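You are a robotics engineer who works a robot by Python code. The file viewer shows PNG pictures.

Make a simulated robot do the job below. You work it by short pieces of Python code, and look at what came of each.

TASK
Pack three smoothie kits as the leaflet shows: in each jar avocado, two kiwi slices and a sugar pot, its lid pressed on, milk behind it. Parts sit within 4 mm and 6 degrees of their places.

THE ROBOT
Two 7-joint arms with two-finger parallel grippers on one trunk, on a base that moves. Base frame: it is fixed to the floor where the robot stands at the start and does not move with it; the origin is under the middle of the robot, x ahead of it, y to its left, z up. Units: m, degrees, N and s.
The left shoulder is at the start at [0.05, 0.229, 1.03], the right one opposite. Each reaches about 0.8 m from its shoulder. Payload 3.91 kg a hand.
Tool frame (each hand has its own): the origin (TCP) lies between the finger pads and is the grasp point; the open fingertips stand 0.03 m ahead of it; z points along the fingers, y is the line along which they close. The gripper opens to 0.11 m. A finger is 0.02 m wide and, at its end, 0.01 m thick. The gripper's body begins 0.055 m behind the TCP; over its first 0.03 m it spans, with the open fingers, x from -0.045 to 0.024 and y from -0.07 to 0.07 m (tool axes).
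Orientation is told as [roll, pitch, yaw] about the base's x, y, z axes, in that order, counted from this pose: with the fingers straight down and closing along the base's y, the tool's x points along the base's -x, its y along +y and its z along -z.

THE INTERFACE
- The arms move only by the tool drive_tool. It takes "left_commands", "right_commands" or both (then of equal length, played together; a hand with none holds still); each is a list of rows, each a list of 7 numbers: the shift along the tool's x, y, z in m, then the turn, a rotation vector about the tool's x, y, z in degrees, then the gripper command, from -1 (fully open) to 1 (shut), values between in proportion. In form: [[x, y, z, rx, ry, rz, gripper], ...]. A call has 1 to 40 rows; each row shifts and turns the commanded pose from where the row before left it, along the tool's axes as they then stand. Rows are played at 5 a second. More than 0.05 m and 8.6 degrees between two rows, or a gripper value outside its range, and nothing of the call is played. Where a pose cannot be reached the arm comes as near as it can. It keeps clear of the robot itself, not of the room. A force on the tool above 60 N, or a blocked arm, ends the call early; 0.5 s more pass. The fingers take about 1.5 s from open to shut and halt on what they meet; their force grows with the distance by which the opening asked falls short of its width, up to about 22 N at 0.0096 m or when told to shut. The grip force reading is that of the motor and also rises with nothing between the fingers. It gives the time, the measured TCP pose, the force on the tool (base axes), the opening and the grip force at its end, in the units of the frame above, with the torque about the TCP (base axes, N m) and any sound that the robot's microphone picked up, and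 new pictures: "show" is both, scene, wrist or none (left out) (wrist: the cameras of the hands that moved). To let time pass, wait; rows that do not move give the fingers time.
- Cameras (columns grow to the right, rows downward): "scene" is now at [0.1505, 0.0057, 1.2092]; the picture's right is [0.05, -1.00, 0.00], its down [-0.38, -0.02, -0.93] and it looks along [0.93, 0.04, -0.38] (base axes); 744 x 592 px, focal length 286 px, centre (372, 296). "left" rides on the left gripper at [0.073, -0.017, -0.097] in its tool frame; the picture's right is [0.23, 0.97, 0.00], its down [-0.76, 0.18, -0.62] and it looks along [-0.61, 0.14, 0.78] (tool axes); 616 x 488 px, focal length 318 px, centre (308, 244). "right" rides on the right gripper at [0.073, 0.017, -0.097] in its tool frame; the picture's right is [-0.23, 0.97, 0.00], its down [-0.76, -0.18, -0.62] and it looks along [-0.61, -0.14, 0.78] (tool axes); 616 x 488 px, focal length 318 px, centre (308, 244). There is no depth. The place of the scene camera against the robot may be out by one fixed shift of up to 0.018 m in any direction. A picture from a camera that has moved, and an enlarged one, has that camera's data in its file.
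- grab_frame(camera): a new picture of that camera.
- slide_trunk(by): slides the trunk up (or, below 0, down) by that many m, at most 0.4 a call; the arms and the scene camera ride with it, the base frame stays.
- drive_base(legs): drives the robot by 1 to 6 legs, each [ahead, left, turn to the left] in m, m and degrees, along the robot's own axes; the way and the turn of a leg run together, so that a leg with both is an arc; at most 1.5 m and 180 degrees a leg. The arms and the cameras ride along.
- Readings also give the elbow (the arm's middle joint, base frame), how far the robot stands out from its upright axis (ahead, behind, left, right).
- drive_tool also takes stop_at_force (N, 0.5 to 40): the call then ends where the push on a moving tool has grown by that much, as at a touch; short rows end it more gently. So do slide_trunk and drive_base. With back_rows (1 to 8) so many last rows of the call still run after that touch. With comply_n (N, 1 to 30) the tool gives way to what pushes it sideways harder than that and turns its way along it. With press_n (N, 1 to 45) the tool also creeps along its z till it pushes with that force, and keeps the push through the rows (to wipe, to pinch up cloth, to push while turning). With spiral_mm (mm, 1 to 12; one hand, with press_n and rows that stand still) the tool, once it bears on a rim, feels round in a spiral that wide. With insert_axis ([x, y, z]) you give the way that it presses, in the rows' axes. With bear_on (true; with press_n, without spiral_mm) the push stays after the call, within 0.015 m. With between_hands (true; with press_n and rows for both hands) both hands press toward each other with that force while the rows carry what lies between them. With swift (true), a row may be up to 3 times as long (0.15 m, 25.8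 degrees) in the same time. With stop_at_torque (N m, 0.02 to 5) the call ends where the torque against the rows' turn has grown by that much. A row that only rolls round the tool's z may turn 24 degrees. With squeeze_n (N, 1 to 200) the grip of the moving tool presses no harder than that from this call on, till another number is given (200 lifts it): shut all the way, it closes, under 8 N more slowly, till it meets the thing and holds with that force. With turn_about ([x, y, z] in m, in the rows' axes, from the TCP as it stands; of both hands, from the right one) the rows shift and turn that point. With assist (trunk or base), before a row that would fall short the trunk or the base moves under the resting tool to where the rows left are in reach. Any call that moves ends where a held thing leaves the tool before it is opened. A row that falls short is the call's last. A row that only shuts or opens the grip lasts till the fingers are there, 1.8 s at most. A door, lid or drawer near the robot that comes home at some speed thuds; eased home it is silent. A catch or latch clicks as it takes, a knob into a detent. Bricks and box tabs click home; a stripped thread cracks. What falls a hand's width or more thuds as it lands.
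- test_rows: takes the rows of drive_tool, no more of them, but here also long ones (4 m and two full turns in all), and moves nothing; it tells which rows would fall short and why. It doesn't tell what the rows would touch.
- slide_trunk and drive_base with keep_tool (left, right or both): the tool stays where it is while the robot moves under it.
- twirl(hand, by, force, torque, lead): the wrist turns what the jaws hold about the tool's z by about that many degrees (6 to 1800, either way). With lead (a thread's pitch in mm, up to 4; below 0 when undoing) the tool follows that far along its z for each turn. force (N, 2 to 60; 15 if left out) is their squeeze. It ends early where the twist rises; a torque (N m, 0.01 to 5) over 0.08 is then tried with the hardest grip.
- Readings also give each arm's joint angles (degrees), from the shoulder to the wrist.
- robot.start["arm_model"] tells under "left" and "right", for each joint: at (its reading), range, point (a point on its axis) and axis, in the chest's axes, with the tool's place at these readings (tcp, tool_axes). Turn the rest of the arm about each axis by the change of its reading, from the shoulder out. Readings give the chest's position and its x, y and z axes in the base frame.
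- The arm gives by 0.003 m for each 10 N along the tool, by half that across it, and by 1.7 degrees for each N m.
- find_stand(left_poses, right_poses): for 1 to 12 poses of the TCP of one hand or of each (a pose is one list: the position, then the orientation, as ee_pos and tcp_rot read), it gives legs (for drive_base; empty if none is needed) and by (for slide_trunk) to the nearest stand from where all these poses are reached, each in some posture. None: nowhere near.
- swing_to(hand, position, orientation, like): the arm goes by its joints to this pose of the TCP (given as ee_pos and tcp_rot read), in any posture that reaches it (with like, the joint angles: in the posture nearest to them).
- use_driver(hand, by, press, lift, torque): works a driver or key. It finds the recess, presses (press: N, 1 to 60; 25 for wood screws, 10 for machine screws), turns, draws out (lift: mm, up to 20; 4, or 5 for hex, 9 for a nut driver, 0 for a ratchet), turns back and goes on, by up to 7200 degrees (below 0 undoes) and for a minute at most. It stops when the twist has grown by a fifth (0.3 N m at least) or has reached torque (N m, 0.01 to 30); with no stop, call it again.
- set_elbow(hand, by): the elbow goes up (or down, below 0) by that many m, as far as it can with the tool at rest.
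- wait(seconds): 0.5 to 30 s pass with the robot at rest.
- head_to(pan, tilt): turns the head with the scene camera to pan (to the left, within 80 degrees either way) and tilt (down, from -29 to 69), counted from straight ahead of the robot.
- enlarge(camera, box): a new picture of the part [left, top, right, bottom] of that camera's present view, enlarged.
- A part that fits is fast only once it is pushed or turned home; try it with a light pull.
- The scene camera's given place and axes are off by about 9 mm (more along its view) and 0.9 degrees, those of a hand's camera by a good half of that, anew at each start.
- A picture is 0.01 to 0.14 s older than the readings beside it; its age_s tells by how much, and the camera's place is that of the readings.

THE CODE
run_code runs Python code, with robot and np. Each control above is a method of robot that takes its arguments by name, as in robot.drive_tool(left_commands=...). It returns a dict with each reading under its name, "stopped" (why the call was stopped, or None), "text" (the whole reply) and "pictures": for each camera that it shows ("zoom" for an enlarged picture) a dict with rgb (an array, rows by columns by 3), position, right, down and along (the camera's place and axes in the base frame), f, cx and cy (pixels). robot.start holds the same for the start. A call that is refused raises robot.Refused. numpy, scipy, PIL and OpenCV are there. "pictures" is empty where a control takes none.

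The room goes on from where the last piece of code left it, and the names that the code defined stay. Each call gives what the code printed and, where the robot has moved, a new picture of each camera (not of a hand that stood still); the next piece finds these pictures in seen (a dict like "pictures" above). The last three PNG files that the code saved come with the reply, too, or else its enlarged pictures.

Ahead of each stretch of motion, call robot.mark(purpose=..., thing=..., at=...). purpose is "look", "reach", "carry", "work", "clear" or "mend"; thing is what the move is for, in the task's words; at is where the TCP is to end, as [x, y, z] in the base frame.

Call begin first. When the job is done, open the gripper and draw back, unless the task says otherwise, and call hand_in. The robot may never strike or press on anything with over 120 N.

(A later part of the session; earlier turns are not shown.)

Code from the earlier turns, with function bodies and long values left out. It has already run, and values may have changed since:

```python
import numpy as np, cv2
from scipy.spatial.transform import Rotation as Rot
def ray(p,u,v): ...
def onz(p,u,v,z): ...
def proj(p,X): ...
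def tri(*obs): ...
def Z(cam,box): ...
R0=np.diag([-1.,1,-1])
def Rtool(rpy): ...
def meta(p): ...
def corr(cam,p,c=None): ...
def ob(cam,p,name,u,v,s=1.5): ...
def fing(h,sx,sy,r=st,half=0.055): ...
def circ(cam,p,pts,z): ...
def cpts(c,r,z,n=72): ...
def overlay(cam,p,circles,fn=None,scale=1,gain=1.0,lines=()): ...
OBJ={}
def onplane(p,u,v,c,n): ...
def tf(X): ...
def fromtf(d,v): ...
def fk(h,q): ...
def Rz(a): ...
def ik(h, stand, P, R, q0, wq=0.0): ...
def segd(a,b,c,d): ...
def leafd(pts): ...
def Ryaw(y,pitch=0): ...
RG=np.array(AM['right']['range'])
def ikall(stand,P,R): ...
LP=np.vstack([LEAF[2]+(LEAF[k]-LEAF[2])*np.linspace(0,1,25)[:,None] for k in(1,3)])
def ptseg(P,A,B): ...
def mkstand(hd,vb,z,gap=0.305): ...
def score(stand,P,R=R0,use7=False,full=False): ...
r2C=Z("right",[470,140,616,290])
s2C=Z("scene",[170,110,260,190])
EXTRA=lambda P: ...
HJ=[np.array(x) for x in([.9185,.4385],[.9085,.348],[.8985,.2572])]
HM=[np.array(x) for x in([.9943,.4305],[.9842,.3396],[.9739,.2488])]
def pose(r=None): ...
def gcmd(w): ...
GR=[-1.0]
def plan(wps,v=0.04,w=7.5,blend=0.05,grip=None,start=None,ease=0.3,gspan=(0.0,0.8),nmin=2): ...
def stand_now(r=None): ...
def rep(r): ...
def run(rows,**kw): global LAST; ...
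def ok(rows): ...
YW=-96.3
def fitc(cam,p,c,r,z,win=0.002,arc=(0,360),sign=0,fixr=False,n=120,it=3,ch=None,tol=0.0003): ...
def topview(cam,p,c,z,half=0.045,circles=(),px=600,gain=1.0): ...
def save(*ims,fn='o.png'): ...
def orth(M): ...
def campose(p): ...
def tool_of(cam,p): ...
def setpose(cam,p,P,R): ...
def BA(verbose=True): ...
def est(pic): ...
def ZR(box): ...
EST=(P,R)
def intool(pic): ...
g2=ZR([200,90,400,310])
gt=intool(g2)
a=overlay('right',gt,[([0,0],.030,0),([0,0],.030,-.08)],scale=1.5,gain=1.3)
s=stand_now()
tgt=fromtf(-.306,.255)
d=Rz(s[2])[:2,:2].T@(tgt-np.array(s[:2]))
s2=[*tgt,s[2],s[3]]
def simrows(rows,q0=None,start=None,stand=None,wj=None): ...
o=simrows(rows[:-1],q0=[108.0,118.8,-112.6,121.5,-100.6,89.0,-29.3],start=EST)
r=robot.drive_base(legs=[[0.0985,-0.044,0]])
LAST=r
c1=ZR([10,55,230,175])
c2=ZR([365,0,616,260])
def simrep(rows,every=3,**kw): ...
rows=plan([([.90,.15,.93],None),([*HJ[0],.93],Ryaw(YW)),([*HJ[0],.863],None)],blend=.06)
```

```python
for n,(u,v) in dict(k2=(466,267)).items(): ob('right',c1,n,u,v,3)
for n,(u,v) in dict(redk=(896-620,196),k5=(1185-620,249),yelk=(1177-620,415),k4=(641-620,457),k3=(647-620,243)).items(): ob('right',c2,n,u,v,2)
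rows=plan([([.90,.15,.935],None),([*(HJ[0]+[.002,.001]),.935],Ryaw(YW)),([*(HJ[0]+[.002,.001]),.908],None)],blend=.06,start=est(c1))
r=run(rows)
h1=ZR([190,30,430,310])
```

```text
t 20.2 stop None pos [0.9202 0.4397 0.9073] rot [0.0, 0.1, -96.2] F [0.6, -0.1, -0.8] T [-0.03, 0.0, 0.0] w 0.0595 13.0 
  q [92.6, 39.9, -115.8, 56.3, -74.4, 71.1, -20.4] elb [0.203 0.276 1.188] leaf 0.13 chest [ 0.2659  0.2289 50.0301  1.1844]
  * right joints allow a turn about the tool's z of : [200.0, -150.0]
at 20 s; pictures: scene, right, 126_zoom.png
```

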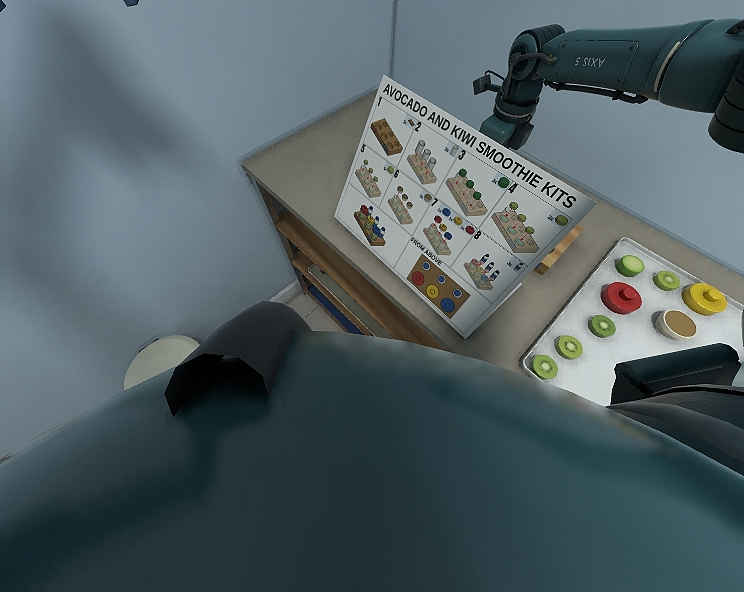

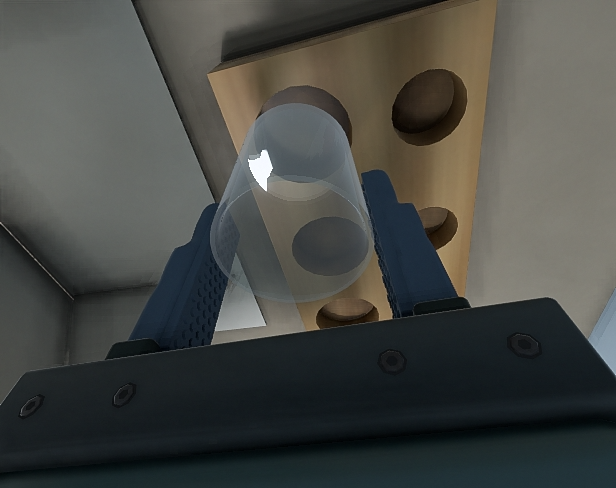

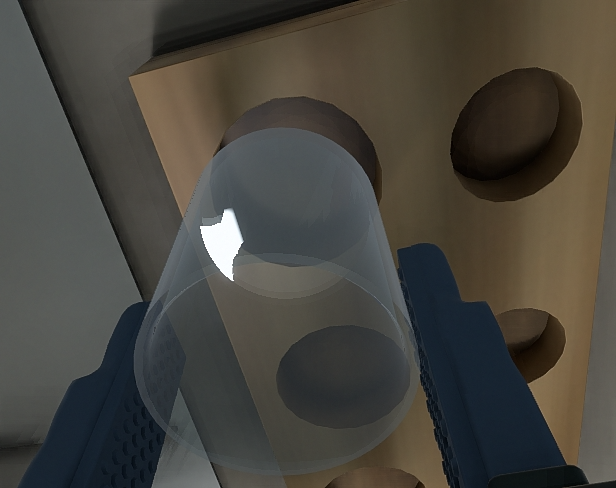

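```python
h2=ZR([235,70,375,200]);h3=ZR([280,40,500,290])
P,R=est(h2);print(P,Rot.from_matrix(R@R0.T).as_euler('xyz',degrees=True))
for z in(.802,.804,.806):
    print(z,'MON',fitc('right',h2,HJ[0]+[.002,.001],.031,z,win=.003,ch=[1,0,0],sign=1,tol=.0004),'TUE',fitc('right',h3,HJ[1]+[.002,.001],.031,z,win=.003,ch=[1,0,0],sign=1,tol=.0004),'mMON',fitc('right',h3,HM[0]+[.002,.001],.022,z,win=.003,ch=[1,0,0],sign=1,tol=.0004))
for z in(-.079,-.081):print('foot',z,fitc('right',intool(h2),[0,0],.0303,z,win=.0012,ch=[0,0,1],sign=-1))
print('rim',fitc('right',intool(h1),[0,0],.0303,0.0005,win=.001))
c,rr,_=fitc('right',h2,HJ[0]+[.002,.001],.031,.8035,win=.003,ch=[1,0,0],sign=1,tol=.0004)
save(overlay('right',h2,[(c,rr,.8035)],scale=1.5,gain=1.4),overlay('right',intool(h2),[([0,0],.0303,-.08)],scale=1.5,gain=1.4))
# earlier views with the present calibration
print(fitc('right',r2C,HJ[1]+[.002,.001],.031,.8035,win=.004,ch=[1,0,0],sign=1,tol=.0006),fitc('scene',s2C,HJ[2]+[.002,.001],.031,.8035,win=.004,ch=[1,0,0],sign=1,tol=.0006),fitc('right',r2C,HM[0]+[.002,.001],.022,.8035,win=.004,ch=[1,0,0],sign=1,tol=.0006))
```

```text
[0.9201 0.4397 0.9075] [  0.0407   0.1272 -96.2027]
0.802 MON (array([0.9231, 0.4412]), np.float64(0.030899721350564), np.float64(0.94)) TUE (array([0.9135, 0.3499]), np.float64(0.030823866123732342), np.float64(1.0)) mMON (array([0.9998, 0.433 ]), np.float64(0.02190773291097762), np.float64(1.0))
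0.804 MON (array([0.9234, 0.4419]), np.float64(0.030589414296317428), np.float64(0.94)) TUE (array([0.9138, 0.3515]), np.float64(0.030511226797312017), np.float64(1.0)) mMON (array([0.9993, 0.4338]), np.float64(0.02168581903896271), np.float64(1.0))
0.806 MON (array([0.9237, 0.4426]), np.float64(0.03027661015490988), np.float64(0.94)) TUE (array([0.9142, 0.3531]), np.float64(0.03019771273008652), np.float64(1.0)) mMON (array([0.9988, 0.4345]), np.float64(0.0214647249550476), np.float64(1.0))
foot -0.079 (array([-0.0006, -0.001 ]), np.float64(0.03037990294706748), np.float64(0.64))
foot -0.081 (array([ 0.0003, -0.0013]), np.float64(0.030738785761549633), np.float64(0.65))
rim (array([-0.0005, -0.0006]), np.float64(0.030319401480185526), np.float64(0.9))
(array([0.9093, 0.3465]), np.float64(0.030612246153515668), np.float64(1.0)) (array([0.9002, 0.2575]), np.float64(0.030632261800393645), np.float64(1.0)) (array([0.9953, 0.4292]), np.float64(0.021771758776869616), np.float64(0.98))
at 20 s; pictures: o.png
```

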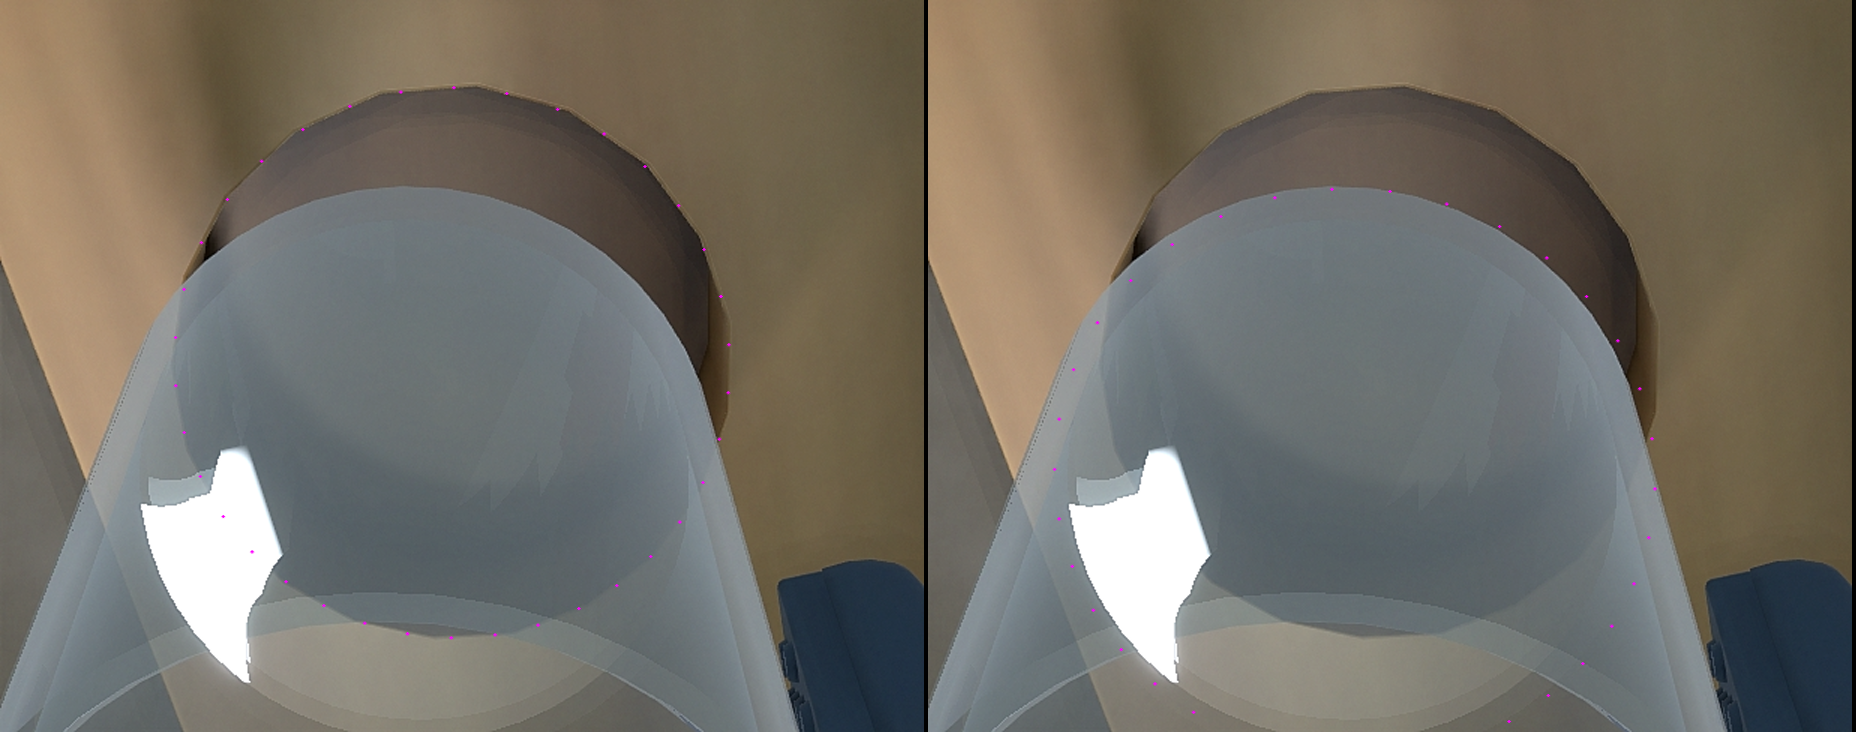

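```python
ZRK=.801
cM=fitc('right',h2,HJ[0]+[.004,.002],.031,ZRK,win=.003,ch=[1,0,0],sign=1,tol=.0004)[0]
cT=fitc('right',h3,HJ[1]+[.004,.002],.031,ZRK,win=.003,ch=[1,0,0],sign=1,tol=.0004)[0]
cm=fitc('right',h3,HM[0]+[.004,.002],.022,ZRK,win=.003,ch=[1,0,0],sign=1,tol=.0004)[0]
print(cM,cT,cm)
def held(off,z,R): return R@R0.T@np.array([off[0],off[1],z])   # world offset of a point given in the 'intool' axes
foot=held([-.0004,-.001],-.0795,Ryaw(YW))
r=run(plan([(np.r_[cM,ZRK+.005]-foot,Ryaw(YW))],v=.012,start=(P,R)))
h4=ZR([235,80,375,210]);P,R=est(h4)
c,rr,f=fitc('right',h4,cM,.031,ZRK,win=.0015,ch=[1,0,0],sign=1,tol=.0004);print(P,'hole',c,rr,f,'foot',P+held([-.0004,-.001],-.0795,R))
save(overlay('right',h4,[(c,rr,ZRK)],scale=1.5,gain=1.4),cv2.resize(np.clip(h4['rgb']*1.5,0,255).astype(np.uint8),None,fx=1.5,fy=1.5,interpolation=cv2.INTER_CUBIC))
```

```text
[0.923  0.4409] [0.9133 0.3491] [1.     0.4326]
t 21.5 stop None pos [0.9237 0.4391 0.8879] rot [0.0, 0.1, -96.1] F [0.3, -0.5, -0.2] T [-0.03, 0.0, -0.01] w 0.0595 12.9 
  q [89.9, 38.8, -115.5, 53.7, -74.3, 69.5, -21.8] elb [0.203 0.281 1.175] leaf 0.119 chest [ 0.2659  0.2289 50.0301  1.1844]
  * right joints allow a turn about the tool's z of : [200.0, -150.0]
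[0.9237 0.4393 0.8877] hole [0.9236 0.4407] 0.03098303086662462 0.93 foot [0.9228 0.44   0.8082]
at 21 s; pictures: scene, right, o.png
```

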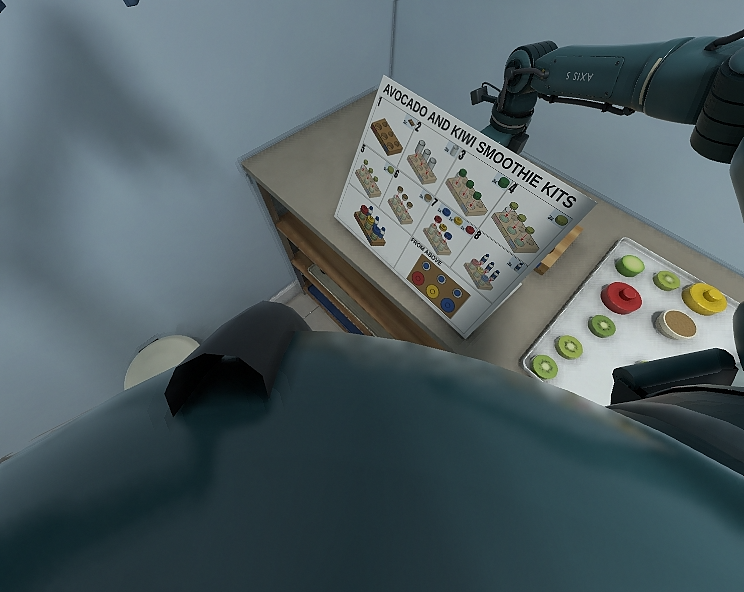

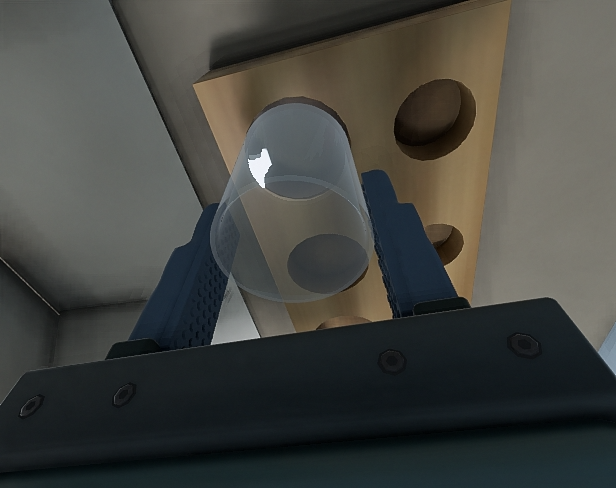

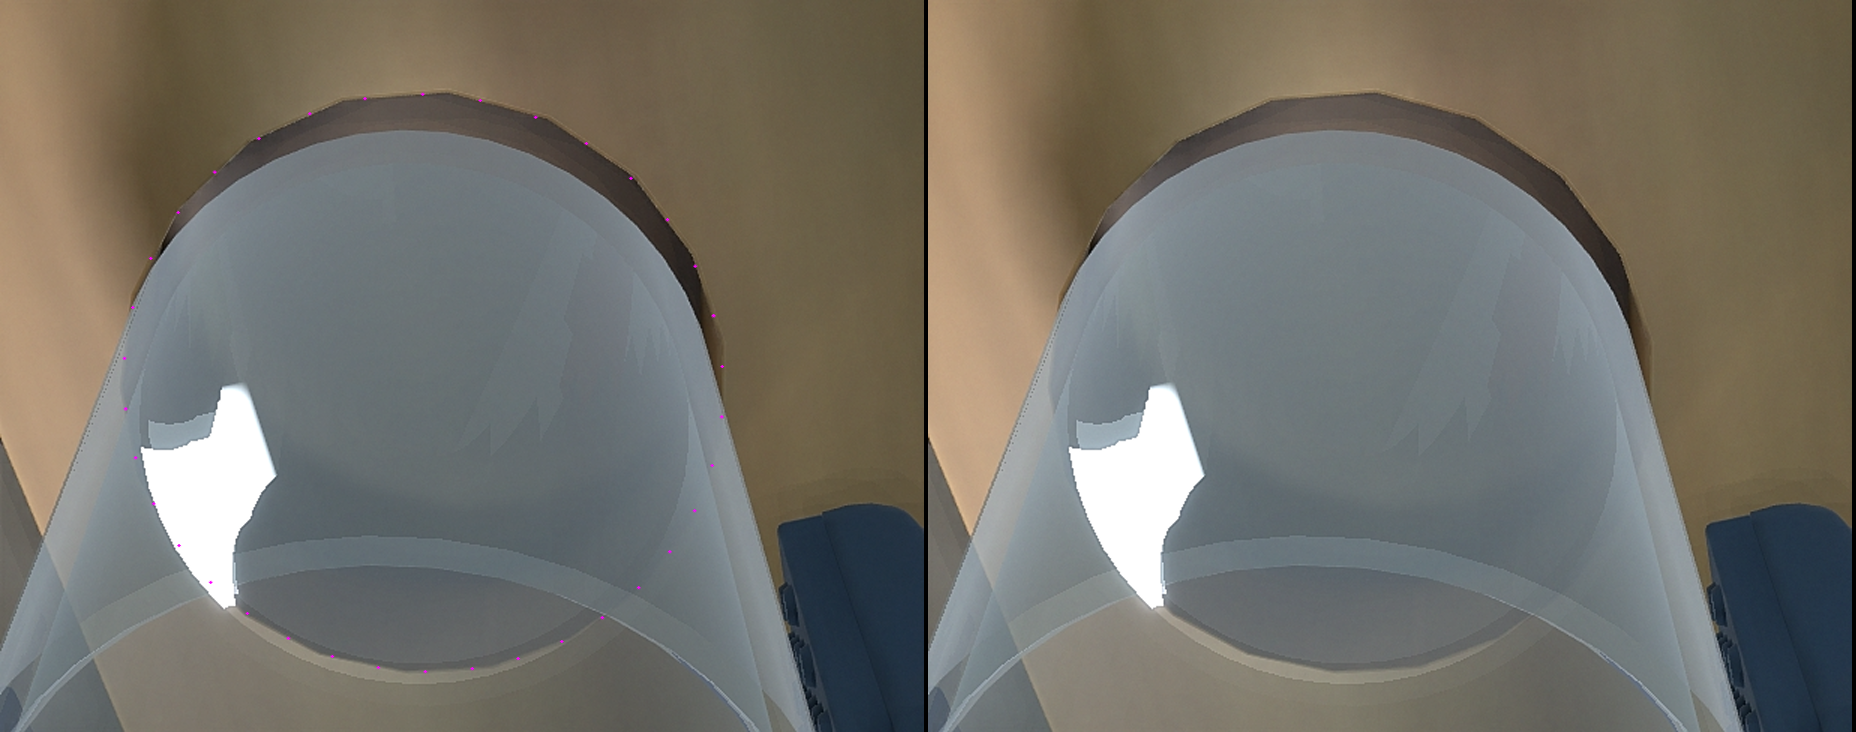

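```python
def down(start,xy,ztarget,first=0.003,step=0.005,R=None):
    P,Rs=start;R=Rs if R is None else R
    pts=[np.r_[xy,P[2]-first]]
    while pts[-1][2]>ztarget+1e-6: pts.append(np.r_[xy,max(ztarget,pts[-1][2]-step)])
    rows=[];p,Rc=P,Rs
    for x in pts:
        rows.append([*map(float,Rc.T@(x-p)),*map(float,np.degrees(Rot.from_matrix(Rc.T@R).as_rotvec())),GR[0]]);p,Rc=x,R
    return rows
xy=c-held([-.0004,-.001],-.0795,R)[:2]
r=run(down((P,R),xy,.853),stop_at_force=4)
h5=ZR([190,70,400,310])
```

```text
t 23.5 stop stopped in row 8 (right hand): the force on the tool changed by as much as was asked; the commanded pose now lies on the row's line, as far along as the tool got pos [0.9241 0.4407 0.8589] rot [0.1, 0.2, -96.2] F [-0.6, -0.1, 1.1] T [0.02, -0.01, 0.03] w 0.0593 13.1 
  q [86.3, 37.2, -115.0, 50.4, -74.2, 67.1, -23.1] elb [0.198 0.291 1.163] leaf 0.102 chest [ 0.2657  0.2289 50.0345  1.1843]
  * right joints allow a turn about the tool's z of : [200.0, -150.0]
  * stopped in row 8 (right hand) : the force on the tool changed by as much as was asked; the commanded pose now lies on the row's line, as far along as the tool got
at 24 s; pictures: scene, right, 134_zoom.png
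```

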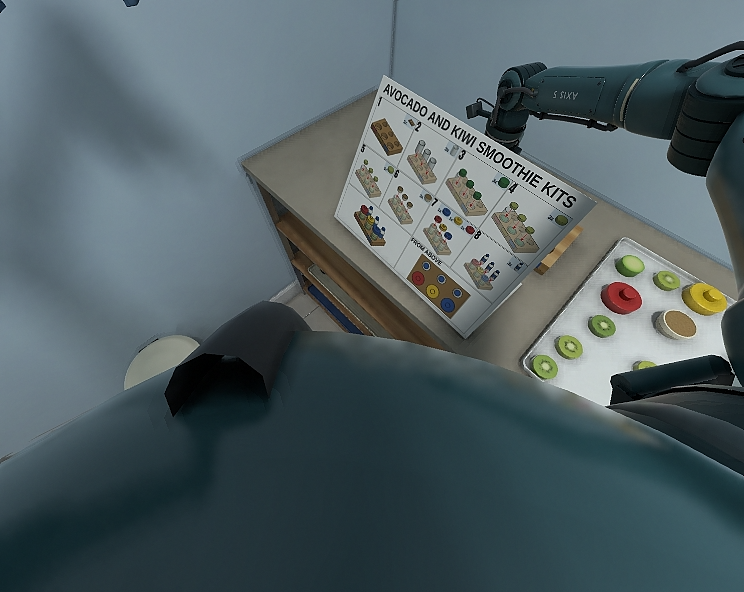

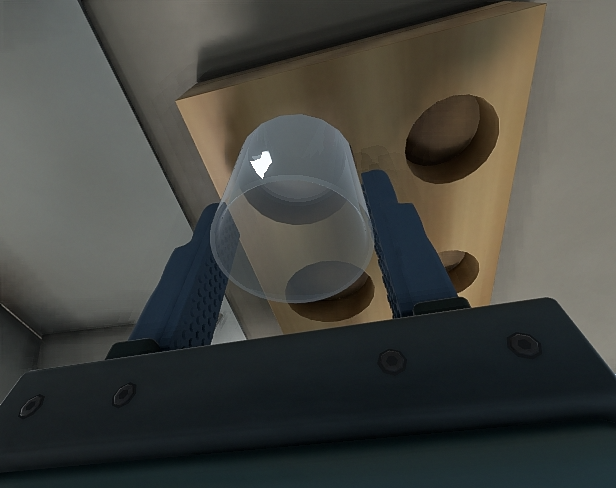

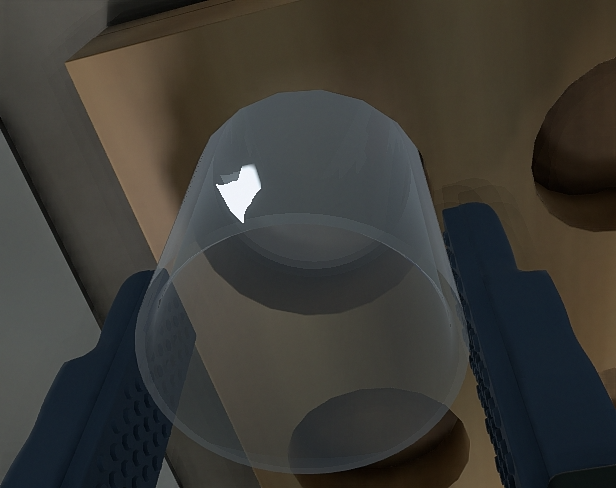

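```python
P,R=est(h5);ZJ=.859
def openrow(w,n=1): return [[0,0,0,0,0,0,gcmd(w)]]*n
OBJ['J2']=np.array([.690,-.109,.853]);OBJ['J3']=np.array([.873,-.162,.853])
GR[0]=gcmd(.078)
rows=openrow(.078)+plan([([P[0],P[1],.93],Ryaw(YW)),([.88,.12,.94],None),([*OBJ['J2'][:2],.95],None),([*OBJ['J2'][:2],.91],None)],blend=.04,start=(P,R),grip=gcmd(.082))
GR[0]=1
simrep(rows+[[0,0,.057,0,0,0,0]]);print(ok(rows+[[0,0,.057,0,0,0,0]]))
```

```text
0 [  86.   37. -115.   51.  -74.   67.  -23.] 0.0 elb [0.199 0.289 1.159] leaf 0.101
3 [  96.   45. -116.   62.  -76.   73.  -19.] 0.0 elb [0.213 0.251 1.2  ] leaf 0.147
6 [ 104.   67. -120.   86.  -83.   73.  -17.] 0.0 elb [0.22  0.131 1.207] leaf 0.157
9 [ 110.   89. -121.   99.  -91.   79.  -23.] 0.0 elb [0.184 0.021 1.183] leaf 0.17
12 [ 112.  112. -115.  111.  -99.   89.  -33.] 0.0 elb [ 0.108 -0.066  1.139] leaf 0.21
15 [ 108.  135. -105.  122. -102.   94.  -46.] 0.0 elb [-0.003 -0.12   1.117] leaf 0.273
18 [  61.  147. -101.  125.  -83.   55.  -63.] 0.0196 elb [-0.056 -0.115  1.3  ] leaf 0.345
21 [  61.  138. -119.  119.  -92.   37.  -57.] 0.0 elb [-0.01  -0.114  1.281] leaf 0.345
sim: rows 22 min leaf 0.101 margins [ 58.   0.  26.  19.  62.  20. 107.] err 0.0196 end [  61.  138. -119.  119.  -92.   37.  -57.]
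True
at 24 s; pictures: scene
```

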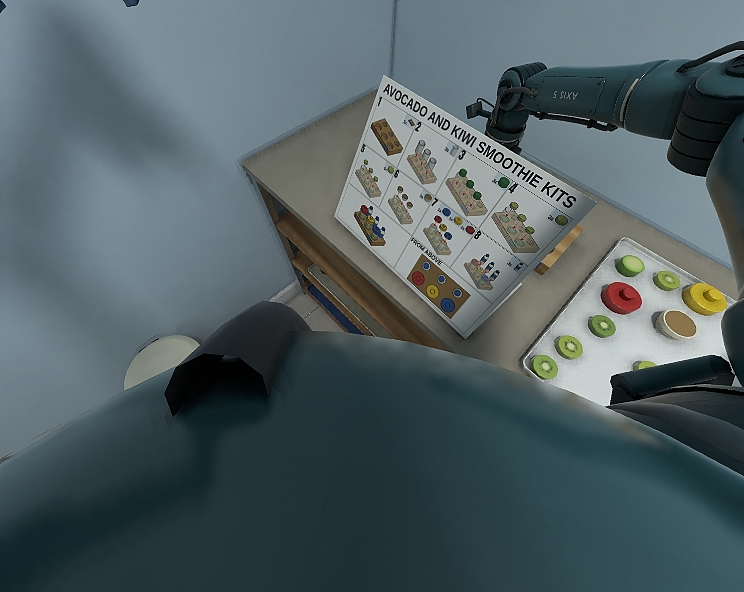

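```python
GR[0]=gcmd(.078)
rows=openrow(.078)+plan([([P[0],P[1],.92],Ryaw(YW)),([.88,.12,.92],None),([*OBJ['J2'][:2],.91],None)],blend=.03,start=(P,R),grip=gcmd(.082))
GR[0]=1
simrep(rows+[[0,0,.03,0,0,0,0]]*2,every=2);print(ok(rows+[[0,0,.057,0,0,0,0]]))
s=stand_now()
for nm,X in (('J2',[*OBJ['J2'][:2],.91]),('m1',[*OBJ['m1'][:2],.92]),('m2',[*OBJ['m2'][:2],.92]),('p3',[*OBJ['p3'][:2],.88]),('k1',[*OBJ['k1'][:2],.85]),('k2',[*OBJ['k2'][:2],.85])):
    Q,El,S,W=ikall(s,X,Ryaw(YW));m=np.minimum(Q-RG[:,0],RG[:,1]-Q).min(1);g=(m>0)&(Q[:,2]<0)&(Q[:,4]<0)
    print(nm);[print('   ',Q[i].round(0),tf(El[i]).round(2)) for i in np.where(g)[0][::3]]
```

```text
0 [  86.   37. -115.   51.  -74.   67.  -23.] 0.0 elb [0.199 0.289 1.159] leaf 0.101
2 [  91.   39. -115.   54.  -74.   71.  -21.] 0.0 elb [0.204 0.28  1.181] leaf 0.125
4 [  98.   53. -118.   73.  -79.   71.  -17.] 0.0 elb [0.221 0.204 1.203] leaf 0.147
6 [ 102.   68. -120.   87.  -84.   71.  -17.] 0.0 elb [0.219 0.125 1.203] leaf 0.149
8 [ 106.   83. -122.   96.  -90.   74.  -21.] 0.0 elb [0.199 0.05  1.19 ] leaf 0.154
10 [ 109.   97. -120.  102.  -95.   79.  -28.] 0.0 elb [ 0.16  -0.015  1.167] leaf 0.179
12 [ 108.  113. -116.  111. -100.   84.  -34.] 0.0 elb [ 0.101 -0.072  1.142] leaf 0.204
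14 [ 105.  129. -112.  119. -103.   86.  -42.] 0.0 elb [ 0.028 -0.112  1.131] leaf 0.245
16 [ 101.  144. -108.  123. -104.   85.  -53.] 0.0 elb [-0.052 -0.133  1.133] leaf 0.301
18 [  67.  147. -108.  123.  -90.   54.  -61.] 0.0021 elb [-0.063 -0.125  1.274] leaf 0.345
20 [  64.  143. -114.  121.  -91.   45.  -60.] 0.0 elb [-0.041 -0.12   1.281] leaf 0.345
21 [  66.  139. -120.  118.  -95.   42.  -58.] 0.0 elb [-0.024 -0.122  1.265] leaf 0.345
sim: rows 22 min leaf 0.101 margins [ 61.   0.  25.  21.  60.  29. 109.] err 0.0021 end [  66.  139. -120.  118.  -95.   42.  -58.]
True
J2
    [  10.  136. -100.  123.  -14.   12. -117.] [0.08 0.01 1.39]
    [  28.  139. -105.  123.  -58.   21.  -79.] [ 0.04 -0.04  1.38]
    [  44.  142. -107.  123.  -75.   33.  -67.] [-0.01 -0.08  1.35]
    [  59.  146. -109.  123.  -85.   46.  -64.] [-0.05 -0.11  1.31]
m1
    [  25.  141. -123.  118.   -9.   18. -140.] [ 0.02 -0.03  1.39]
m2
    [  32.  140. -129.  106.   -8.   25. -146.] [ 0.01 -0.05  1.37]
p3
    [  22.  127. -117.  103.   -0.   21. -140.] [ 0.09 -0.03  1.34]
    [  38.  133. -120.  103.  -36.   25. -111.] [ 0.04 -0.07  1.33]
    [  52.  139. -120.  103.  -59.   34.  -95.] [-0.01 -0.1   1.31]
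    [  65.  144. -118.  103.  -74.   45.  -87.] [-0.05 -0.12  1.28]
k1
    [ -42.  133.  -29.  142. -158.   23.   73.] [0.19 0.17 1.32]
    [ -30.  121.  -34.  142. -138.   31.   46.] [0.19 0.09 1.3 ]
    [  -8.  110.  -48.  142. -129.   42.   29.] [0.17 0.03 1.27]
    [  37.  104.  -86.  142. -125.   53.   17.] [ 0.15 -0.02  1.23]
    [  86.  108. -128.  142. -125.   65.    8.] [ 0.11 -0.06  1.18]
    [ 110.  119. -145.  142. -126.   77.   -1.] [ 0.07 -0.09  1.12]
k2
    [ -40.  136.  -36.  131. -154.    8.   66.] [0.18 0.17 1.34]
    [ -27.  125.  -39.  131. -116.   18.   22.] [0.18 0.1  1.33]
    [  -9.  115.  -48.  131. -110.   31.    9.] [0.17 0.04 1.3 ]
    [  23.  108.  -71.  131. -110.   44.    1.] [ 0.15 -0.02  1.26]
    [  67.  108. -106.  131. -112.   57.   -5.] [ 0.12 -0.06  1.21]
    [ 100.  115. -130.  131. -115.   70.  -11.] [ 0.09 -0.08  1.15]
    [ 119.  124. -141.  131. -119.   82.  -18.] [ 0.06 -0.09  1.09]
    [ 132.  135. -144.  131. -125.   94.  -25.] [ 0.02 -0.08  1.03]
    [ 142.  146. -144.  131. -132.  105.  -34.] [-0.01 -0.05  0.98]
at 24 s; pictures: scene
```

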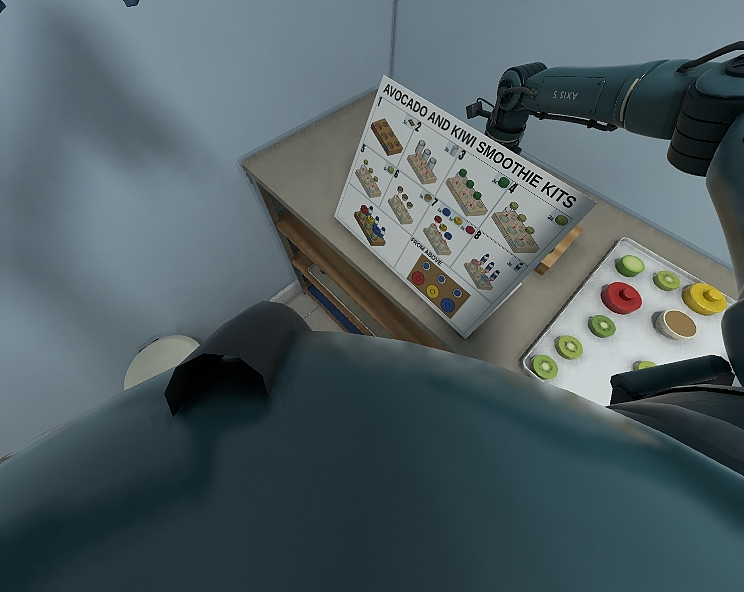

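```python
robot.mark(purpose="reach",thing="jar",at=[*OBJ['J2'][:2],.853])
r=run(rows)
def zoomat(X,half=70):
    p_=robot.grab_frame(camera="right")['pictures']['right'];uv=proj(corr('right',p_),X)
    u=float(np.clip(uv[0],half*1.26,616-half*1.26));v=float(np.clip(uv[1],half,488-half))
    return ZR([u-half*1.26,v-half,u+half*1.26,v+half])
j=zoomat(OBJ['J2'],80);P,R=est(j)
c,rr,f=fitc('right',j,OBJ['J2'],.0303,.8525,win=.003,sign=1);print(P,c,rr,f)
save(overlay('right',j,[(c,rr,.8525)],scale=1.3,gain=1.3))
```

```text
t 28.4 stop None pos [ 0.6856 -0.1084  0.9118] rot [-0.1, 0.0, -96.5] F [0.4, 0.4, 0.0] T [0.01, 0.01, -0.02] w 0.0822 0.1 
  q [58.2, 146.9, -108.7, 123.7, -84.9, 45.7, -63.3] elb [-0.053 -0.11   1.31 ] leaf 0.345 chest [ 0.2657  0.2289 50.0301  1.1839]
  * right joints allow a turn about the tool's z of : [360.0, -110.0]
[ 0.6856 -0.1082  0.9122] [ 0.6888 -0.1104] 0.030442228286971903 0.57
at 28 s; pictures: scene, right, o.png
```

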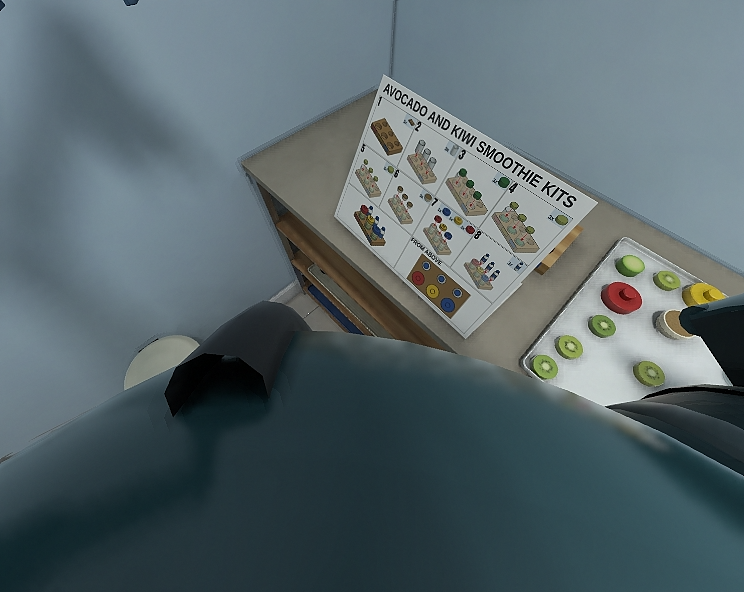

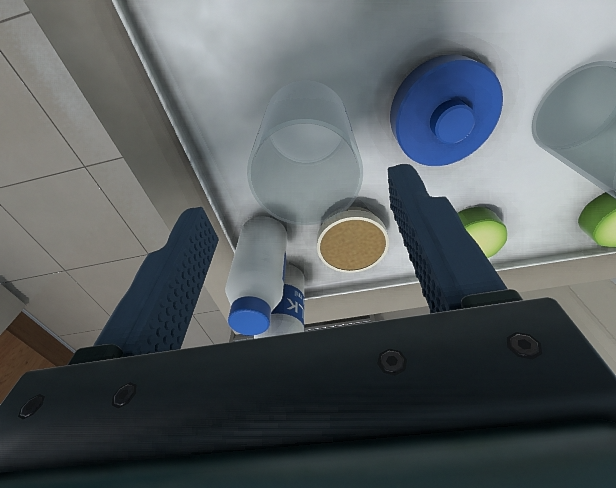

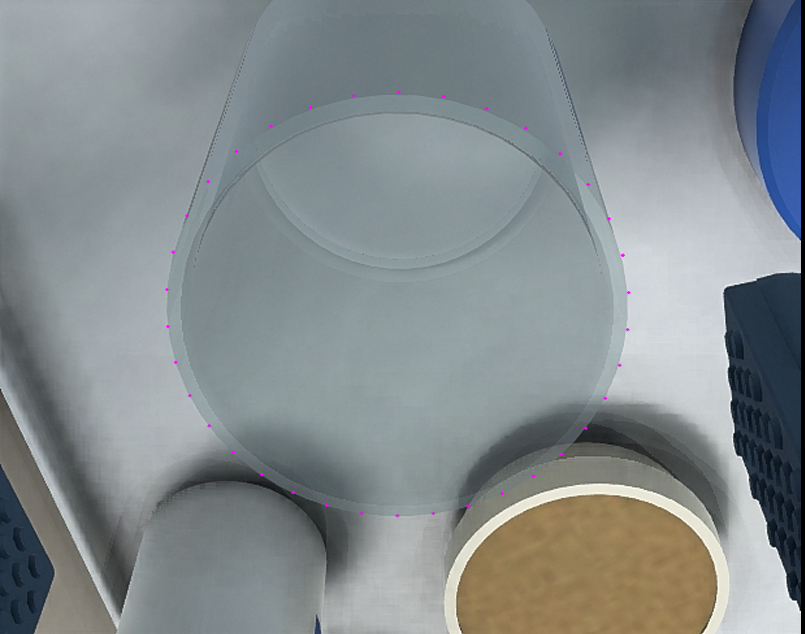

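```python
pj2=ZR([210,30,616,345])
rows=plan([([c[0]+.0006,c[1]+.0003,.8525],Ryaw(YW))],v=.02,grip=gcmd(.076),start=(P,R))+[[0,0,0,0,0,0,1.0]]
r=run(rows)
g2=ZR([200,90,400,310]);gt=intool(g2);P,R=est(g2)
def jarinhand(gt):
    out=[(z,)+fitc('right',gt,[0,0],.0303,z,win=.0015) for z in(-.0015,0,.0015)]
    for o in out: print('rim',o)
jarinhand(gt)
save(overlay('right',gt,[([0,-.0006],.0303,0),([0,-.001],.0303,-.08)],scale=1.3,gain=1.3))
```

```text
t 30.9 stop None pos [ 0.69   -0.112   0.8541] rot [0.0, -0.5, -96.2] F [0.1, 0.4, -0.3] T [-0.01, 0.0, 0.02] w 0.0594 12.7 
  q [51.1, 134.2, -116.8, 118.5, -87.7, 29.8, -57.8] elb [ 0.015 -0.094  1.305] leaf 0.345 chest [ 0.2654  0.2297 50.0301  1.1831]
  * right joints allow a turn about the tool's z of : [360.0, -110.0]
rim (-0.0015, array([-0.0008, -0.0006]), np.float64(0.030319039844697478), np.float64(0.91))
rim (0, array([-0.0019, -0.0003]), np.float64(0.029819718458174736), np.float64(0.9))
rim (0.0015, array([-0.0007,  0.0001]), np.float64(0.029568698226639687), np.float64(0.52))
at 31 s; pictures: scene, right, o.png
```

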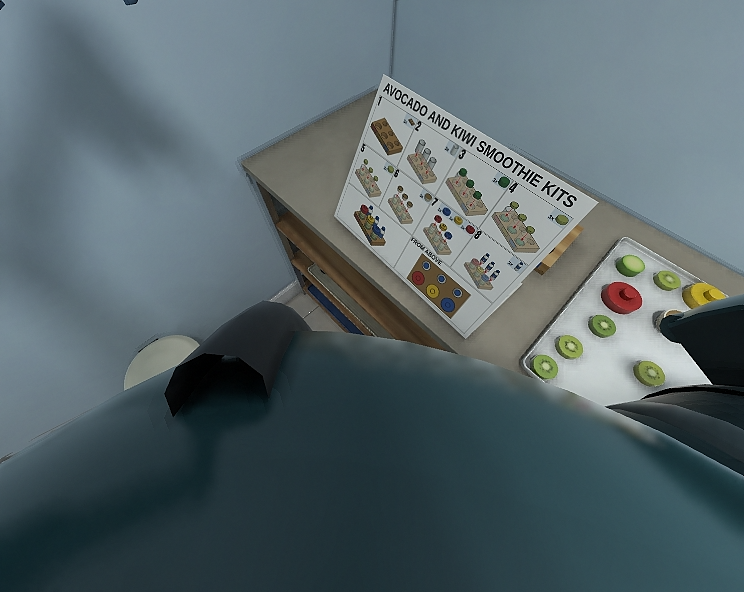

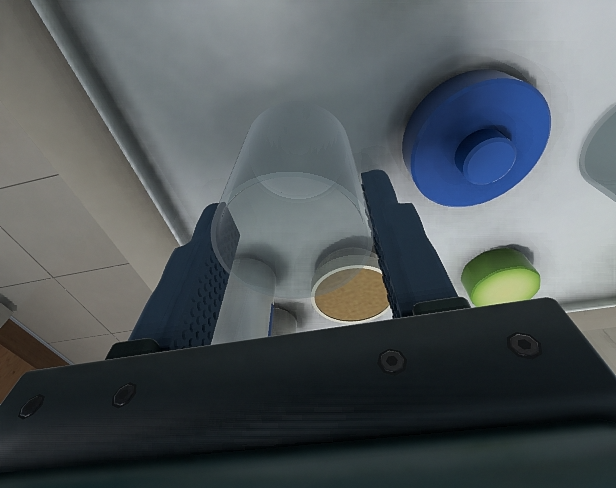

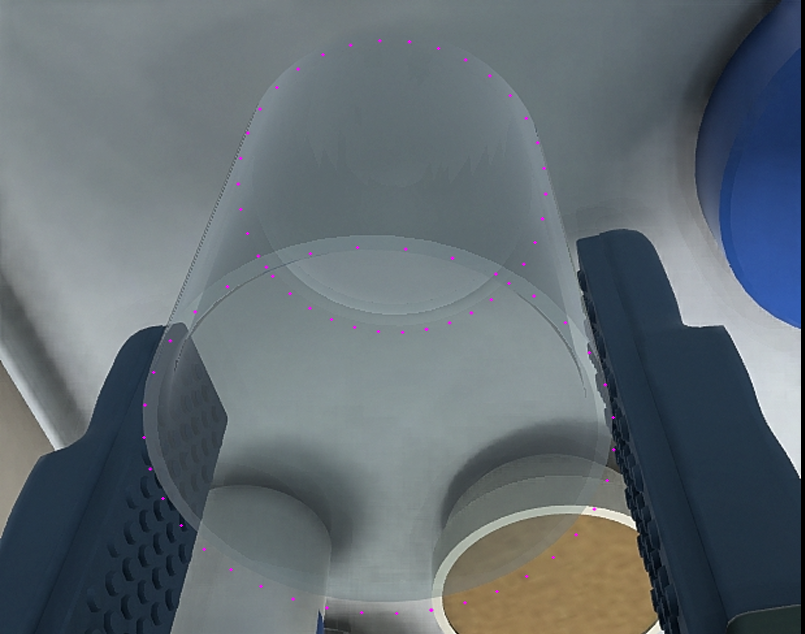

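```python
HJ=[np.array([.9233,.4408]),np.array([.9135,.3492]),np.array([.9036,.2578])];HM=[np.array([1.0,.4326]),np.array([.9902,.341]),np.array([.9803,.2496])]
def safe(rows,minleaf=0.088,extra=()):
    return simrep(rows+list(extra),every=0)>minleaf and ok(rows)
def jar_hover(i,zr):
    h=zoomat([*HJ[i],ZRK],65);P,R=est(h)
    c,rr,f=fitc('right',h,HJ[i],.031,ZRK,win=.003,ch=[1,0,0],sign=1,tol=.0004)
    ft=fitc('right',intool(h),[-.0005,-.001],.0304,zr-.0795,win=.0015,ch=[0,0,1],sign=-1,fixr=True)
    print(P,'hole',c,rr,f,'foot in hand',ft,'foot',P+held(ft[0],zr-.0795,R))
    save(overlay('right',h,[(c,rr,ZRK)],scale=1.3,gain=1.4),overlay('right',intool(h),[(ft[0],ft[1],zr-.0795)],scale=1.3,gain=1.4))
    return P,R,c,ft[0]
rows=plan([([P[0]+.005,P[1]+.005,.92],Ryaw(YW)),([.885,.12,.92],None),([*HJ[1],.915],None),([*HJ[1],.893],None)],blend=.04,start=(P,R))
robot.mark(purpose="carry",thing="jar",at=[*HJ[1],.8605])
if safe(rows):
    r=run(rows);P,R,c,ft=jar_hover(1,-.0015)
```

```text
sim: rows 17 min leaf 0.096 margins [106.   6.  32.  21.  54.  23. 109.] err 0.0 end [  55.   55.  -55.   76. -110.   91.  -20.]
t 34.8 stop None pos [0.9143 0.3484 0.8942] rot [0.0, 0.1, -96.3] F [0.3, 0.4, -1.1] T [0.01, 0.0, -0.03] w 0.0594 13.2 
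  q [57.8, 56.1, -58.8, 75.2, -107.5, 88.8, -19.2] elb [0.209 0.168 1.094] leaf 0.101 chest [ 0.265   0.2298 50.0301  1.1864]
  * right joints allow a turn about the tool's z of : [190.0, -150.0]
[0.9142 0.3487 0.8942] hole [0.9136 0.3493] 0.03101596254655494 0.84 foot in hand (array([-0.001 , -0.0006]), 0.0304, np.float64(0.85)) foot [0.9138 0.3499 0.8132]
at 35 s; pictures: scene, right, o.png
```

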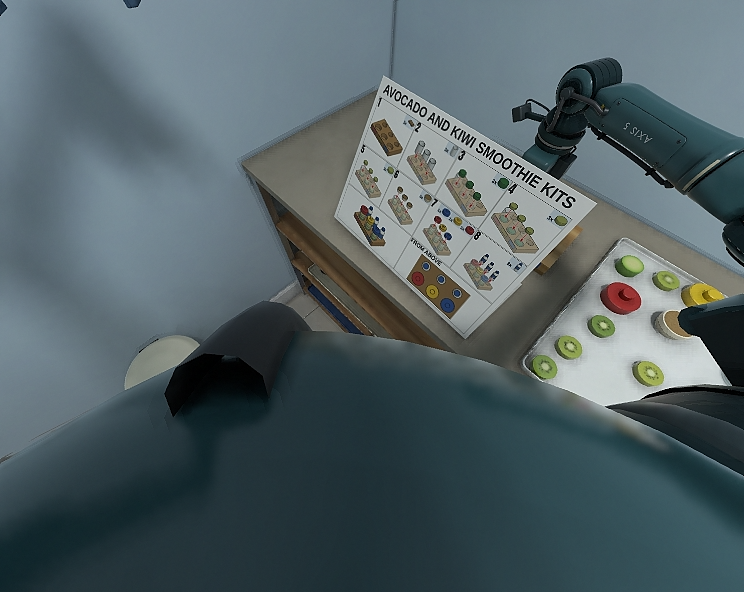

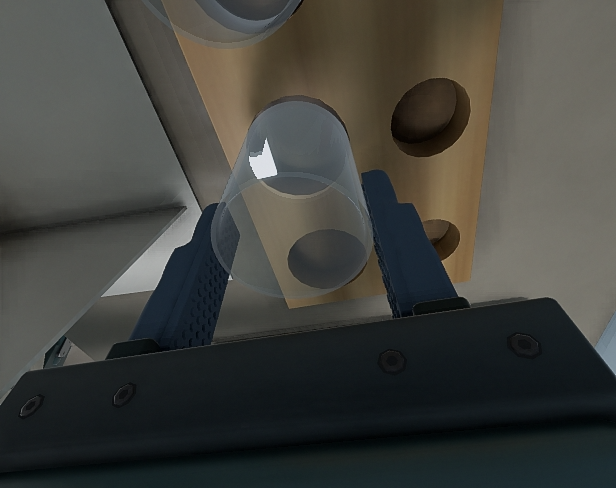

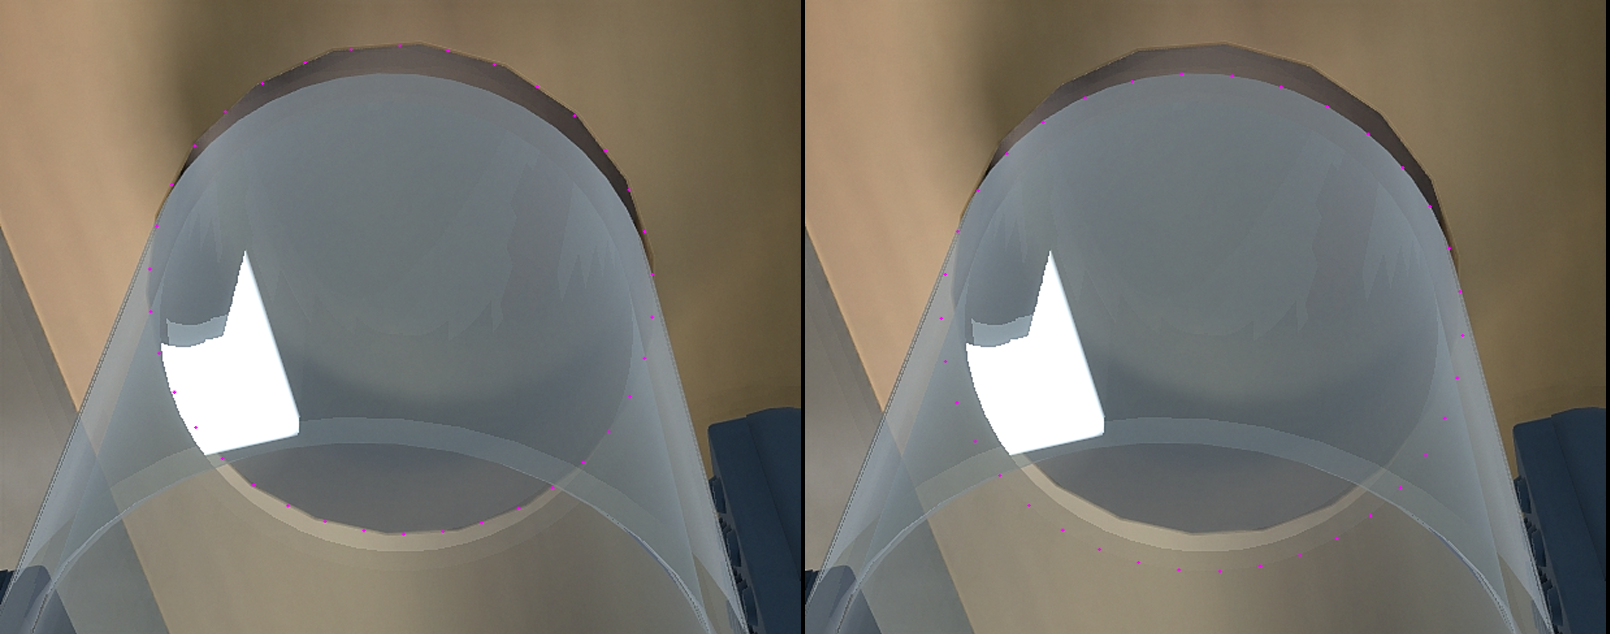

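```python
r=robot.set_elbow(hand="right",by=0.10);LAST=r;rep(r)
P,R,c,ft=jar_hover(1,-.0015)
xy=c-held(ft,-.081,R)[:2]
rows=down((P,R),xy,.854,first=.005)
if safe(rows): r=run(rows,stop_at_force=4)
```

```text
t 36.6 stop None pos [0.9146 0.3488 0.8945] rot [0.0, 0.1, -96.3] F [0.0, -0.5, 0.3] T [-0.01, 0.02, 0.0] w 0.0594 12.9 
  q [94.6, 56.8, -117.1, 75.1, -81.0, 68.2, -17.8] elb [0.224 0.187 1.194] leaf 0.137 chest [ 0.265   0.2299 50.0301  1.1864]
[0.9145 0.3491 0.8945] hole [0.9135 0.3494] 0.031055135624758805 0.88 foot in hand (array([-0.001 , -0.0006]), 0.0304, np.float64(0.87)) foot [0.914  0.3503 0.8135]
sim: rows 9 min leaf 0.117 margins [ 76.  78.  29.  69.  83.  47. 153.] err 0.0 end [  90.   55. -118.   72.  -81.   63.  -19.]
t 38.8 stop stopped in row 8 (right hand): the force on the tool changed by as much as was asked; the commanded pose now lies on the row's line, as far along as the tool got pos [0.9153 0.3489 0.8611] rot [0.0, 0.1, -96.3] F [-0.2, -0.2, 1.0] T [-0.01, 0.03, 0.01] w 0.0594 12.8 
  q [90.1, 55.3, -116.8, 72.5, -81.2, 64.5, -18.5] elb [0.222 0.195 1.175] leaf 0.12 chest [ 0.2648  0.2298 50.0301  1.1864]
  * right joints allow a turn about the tool's z of : [190.0, -150.0]
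  * stopped in row 8 (right hand) : the force on the tool changed by as much as was asked; the commanded pose now lies on the row's line, as far along as the tool got
at 39 s; pictures: scene, right, o.png
```

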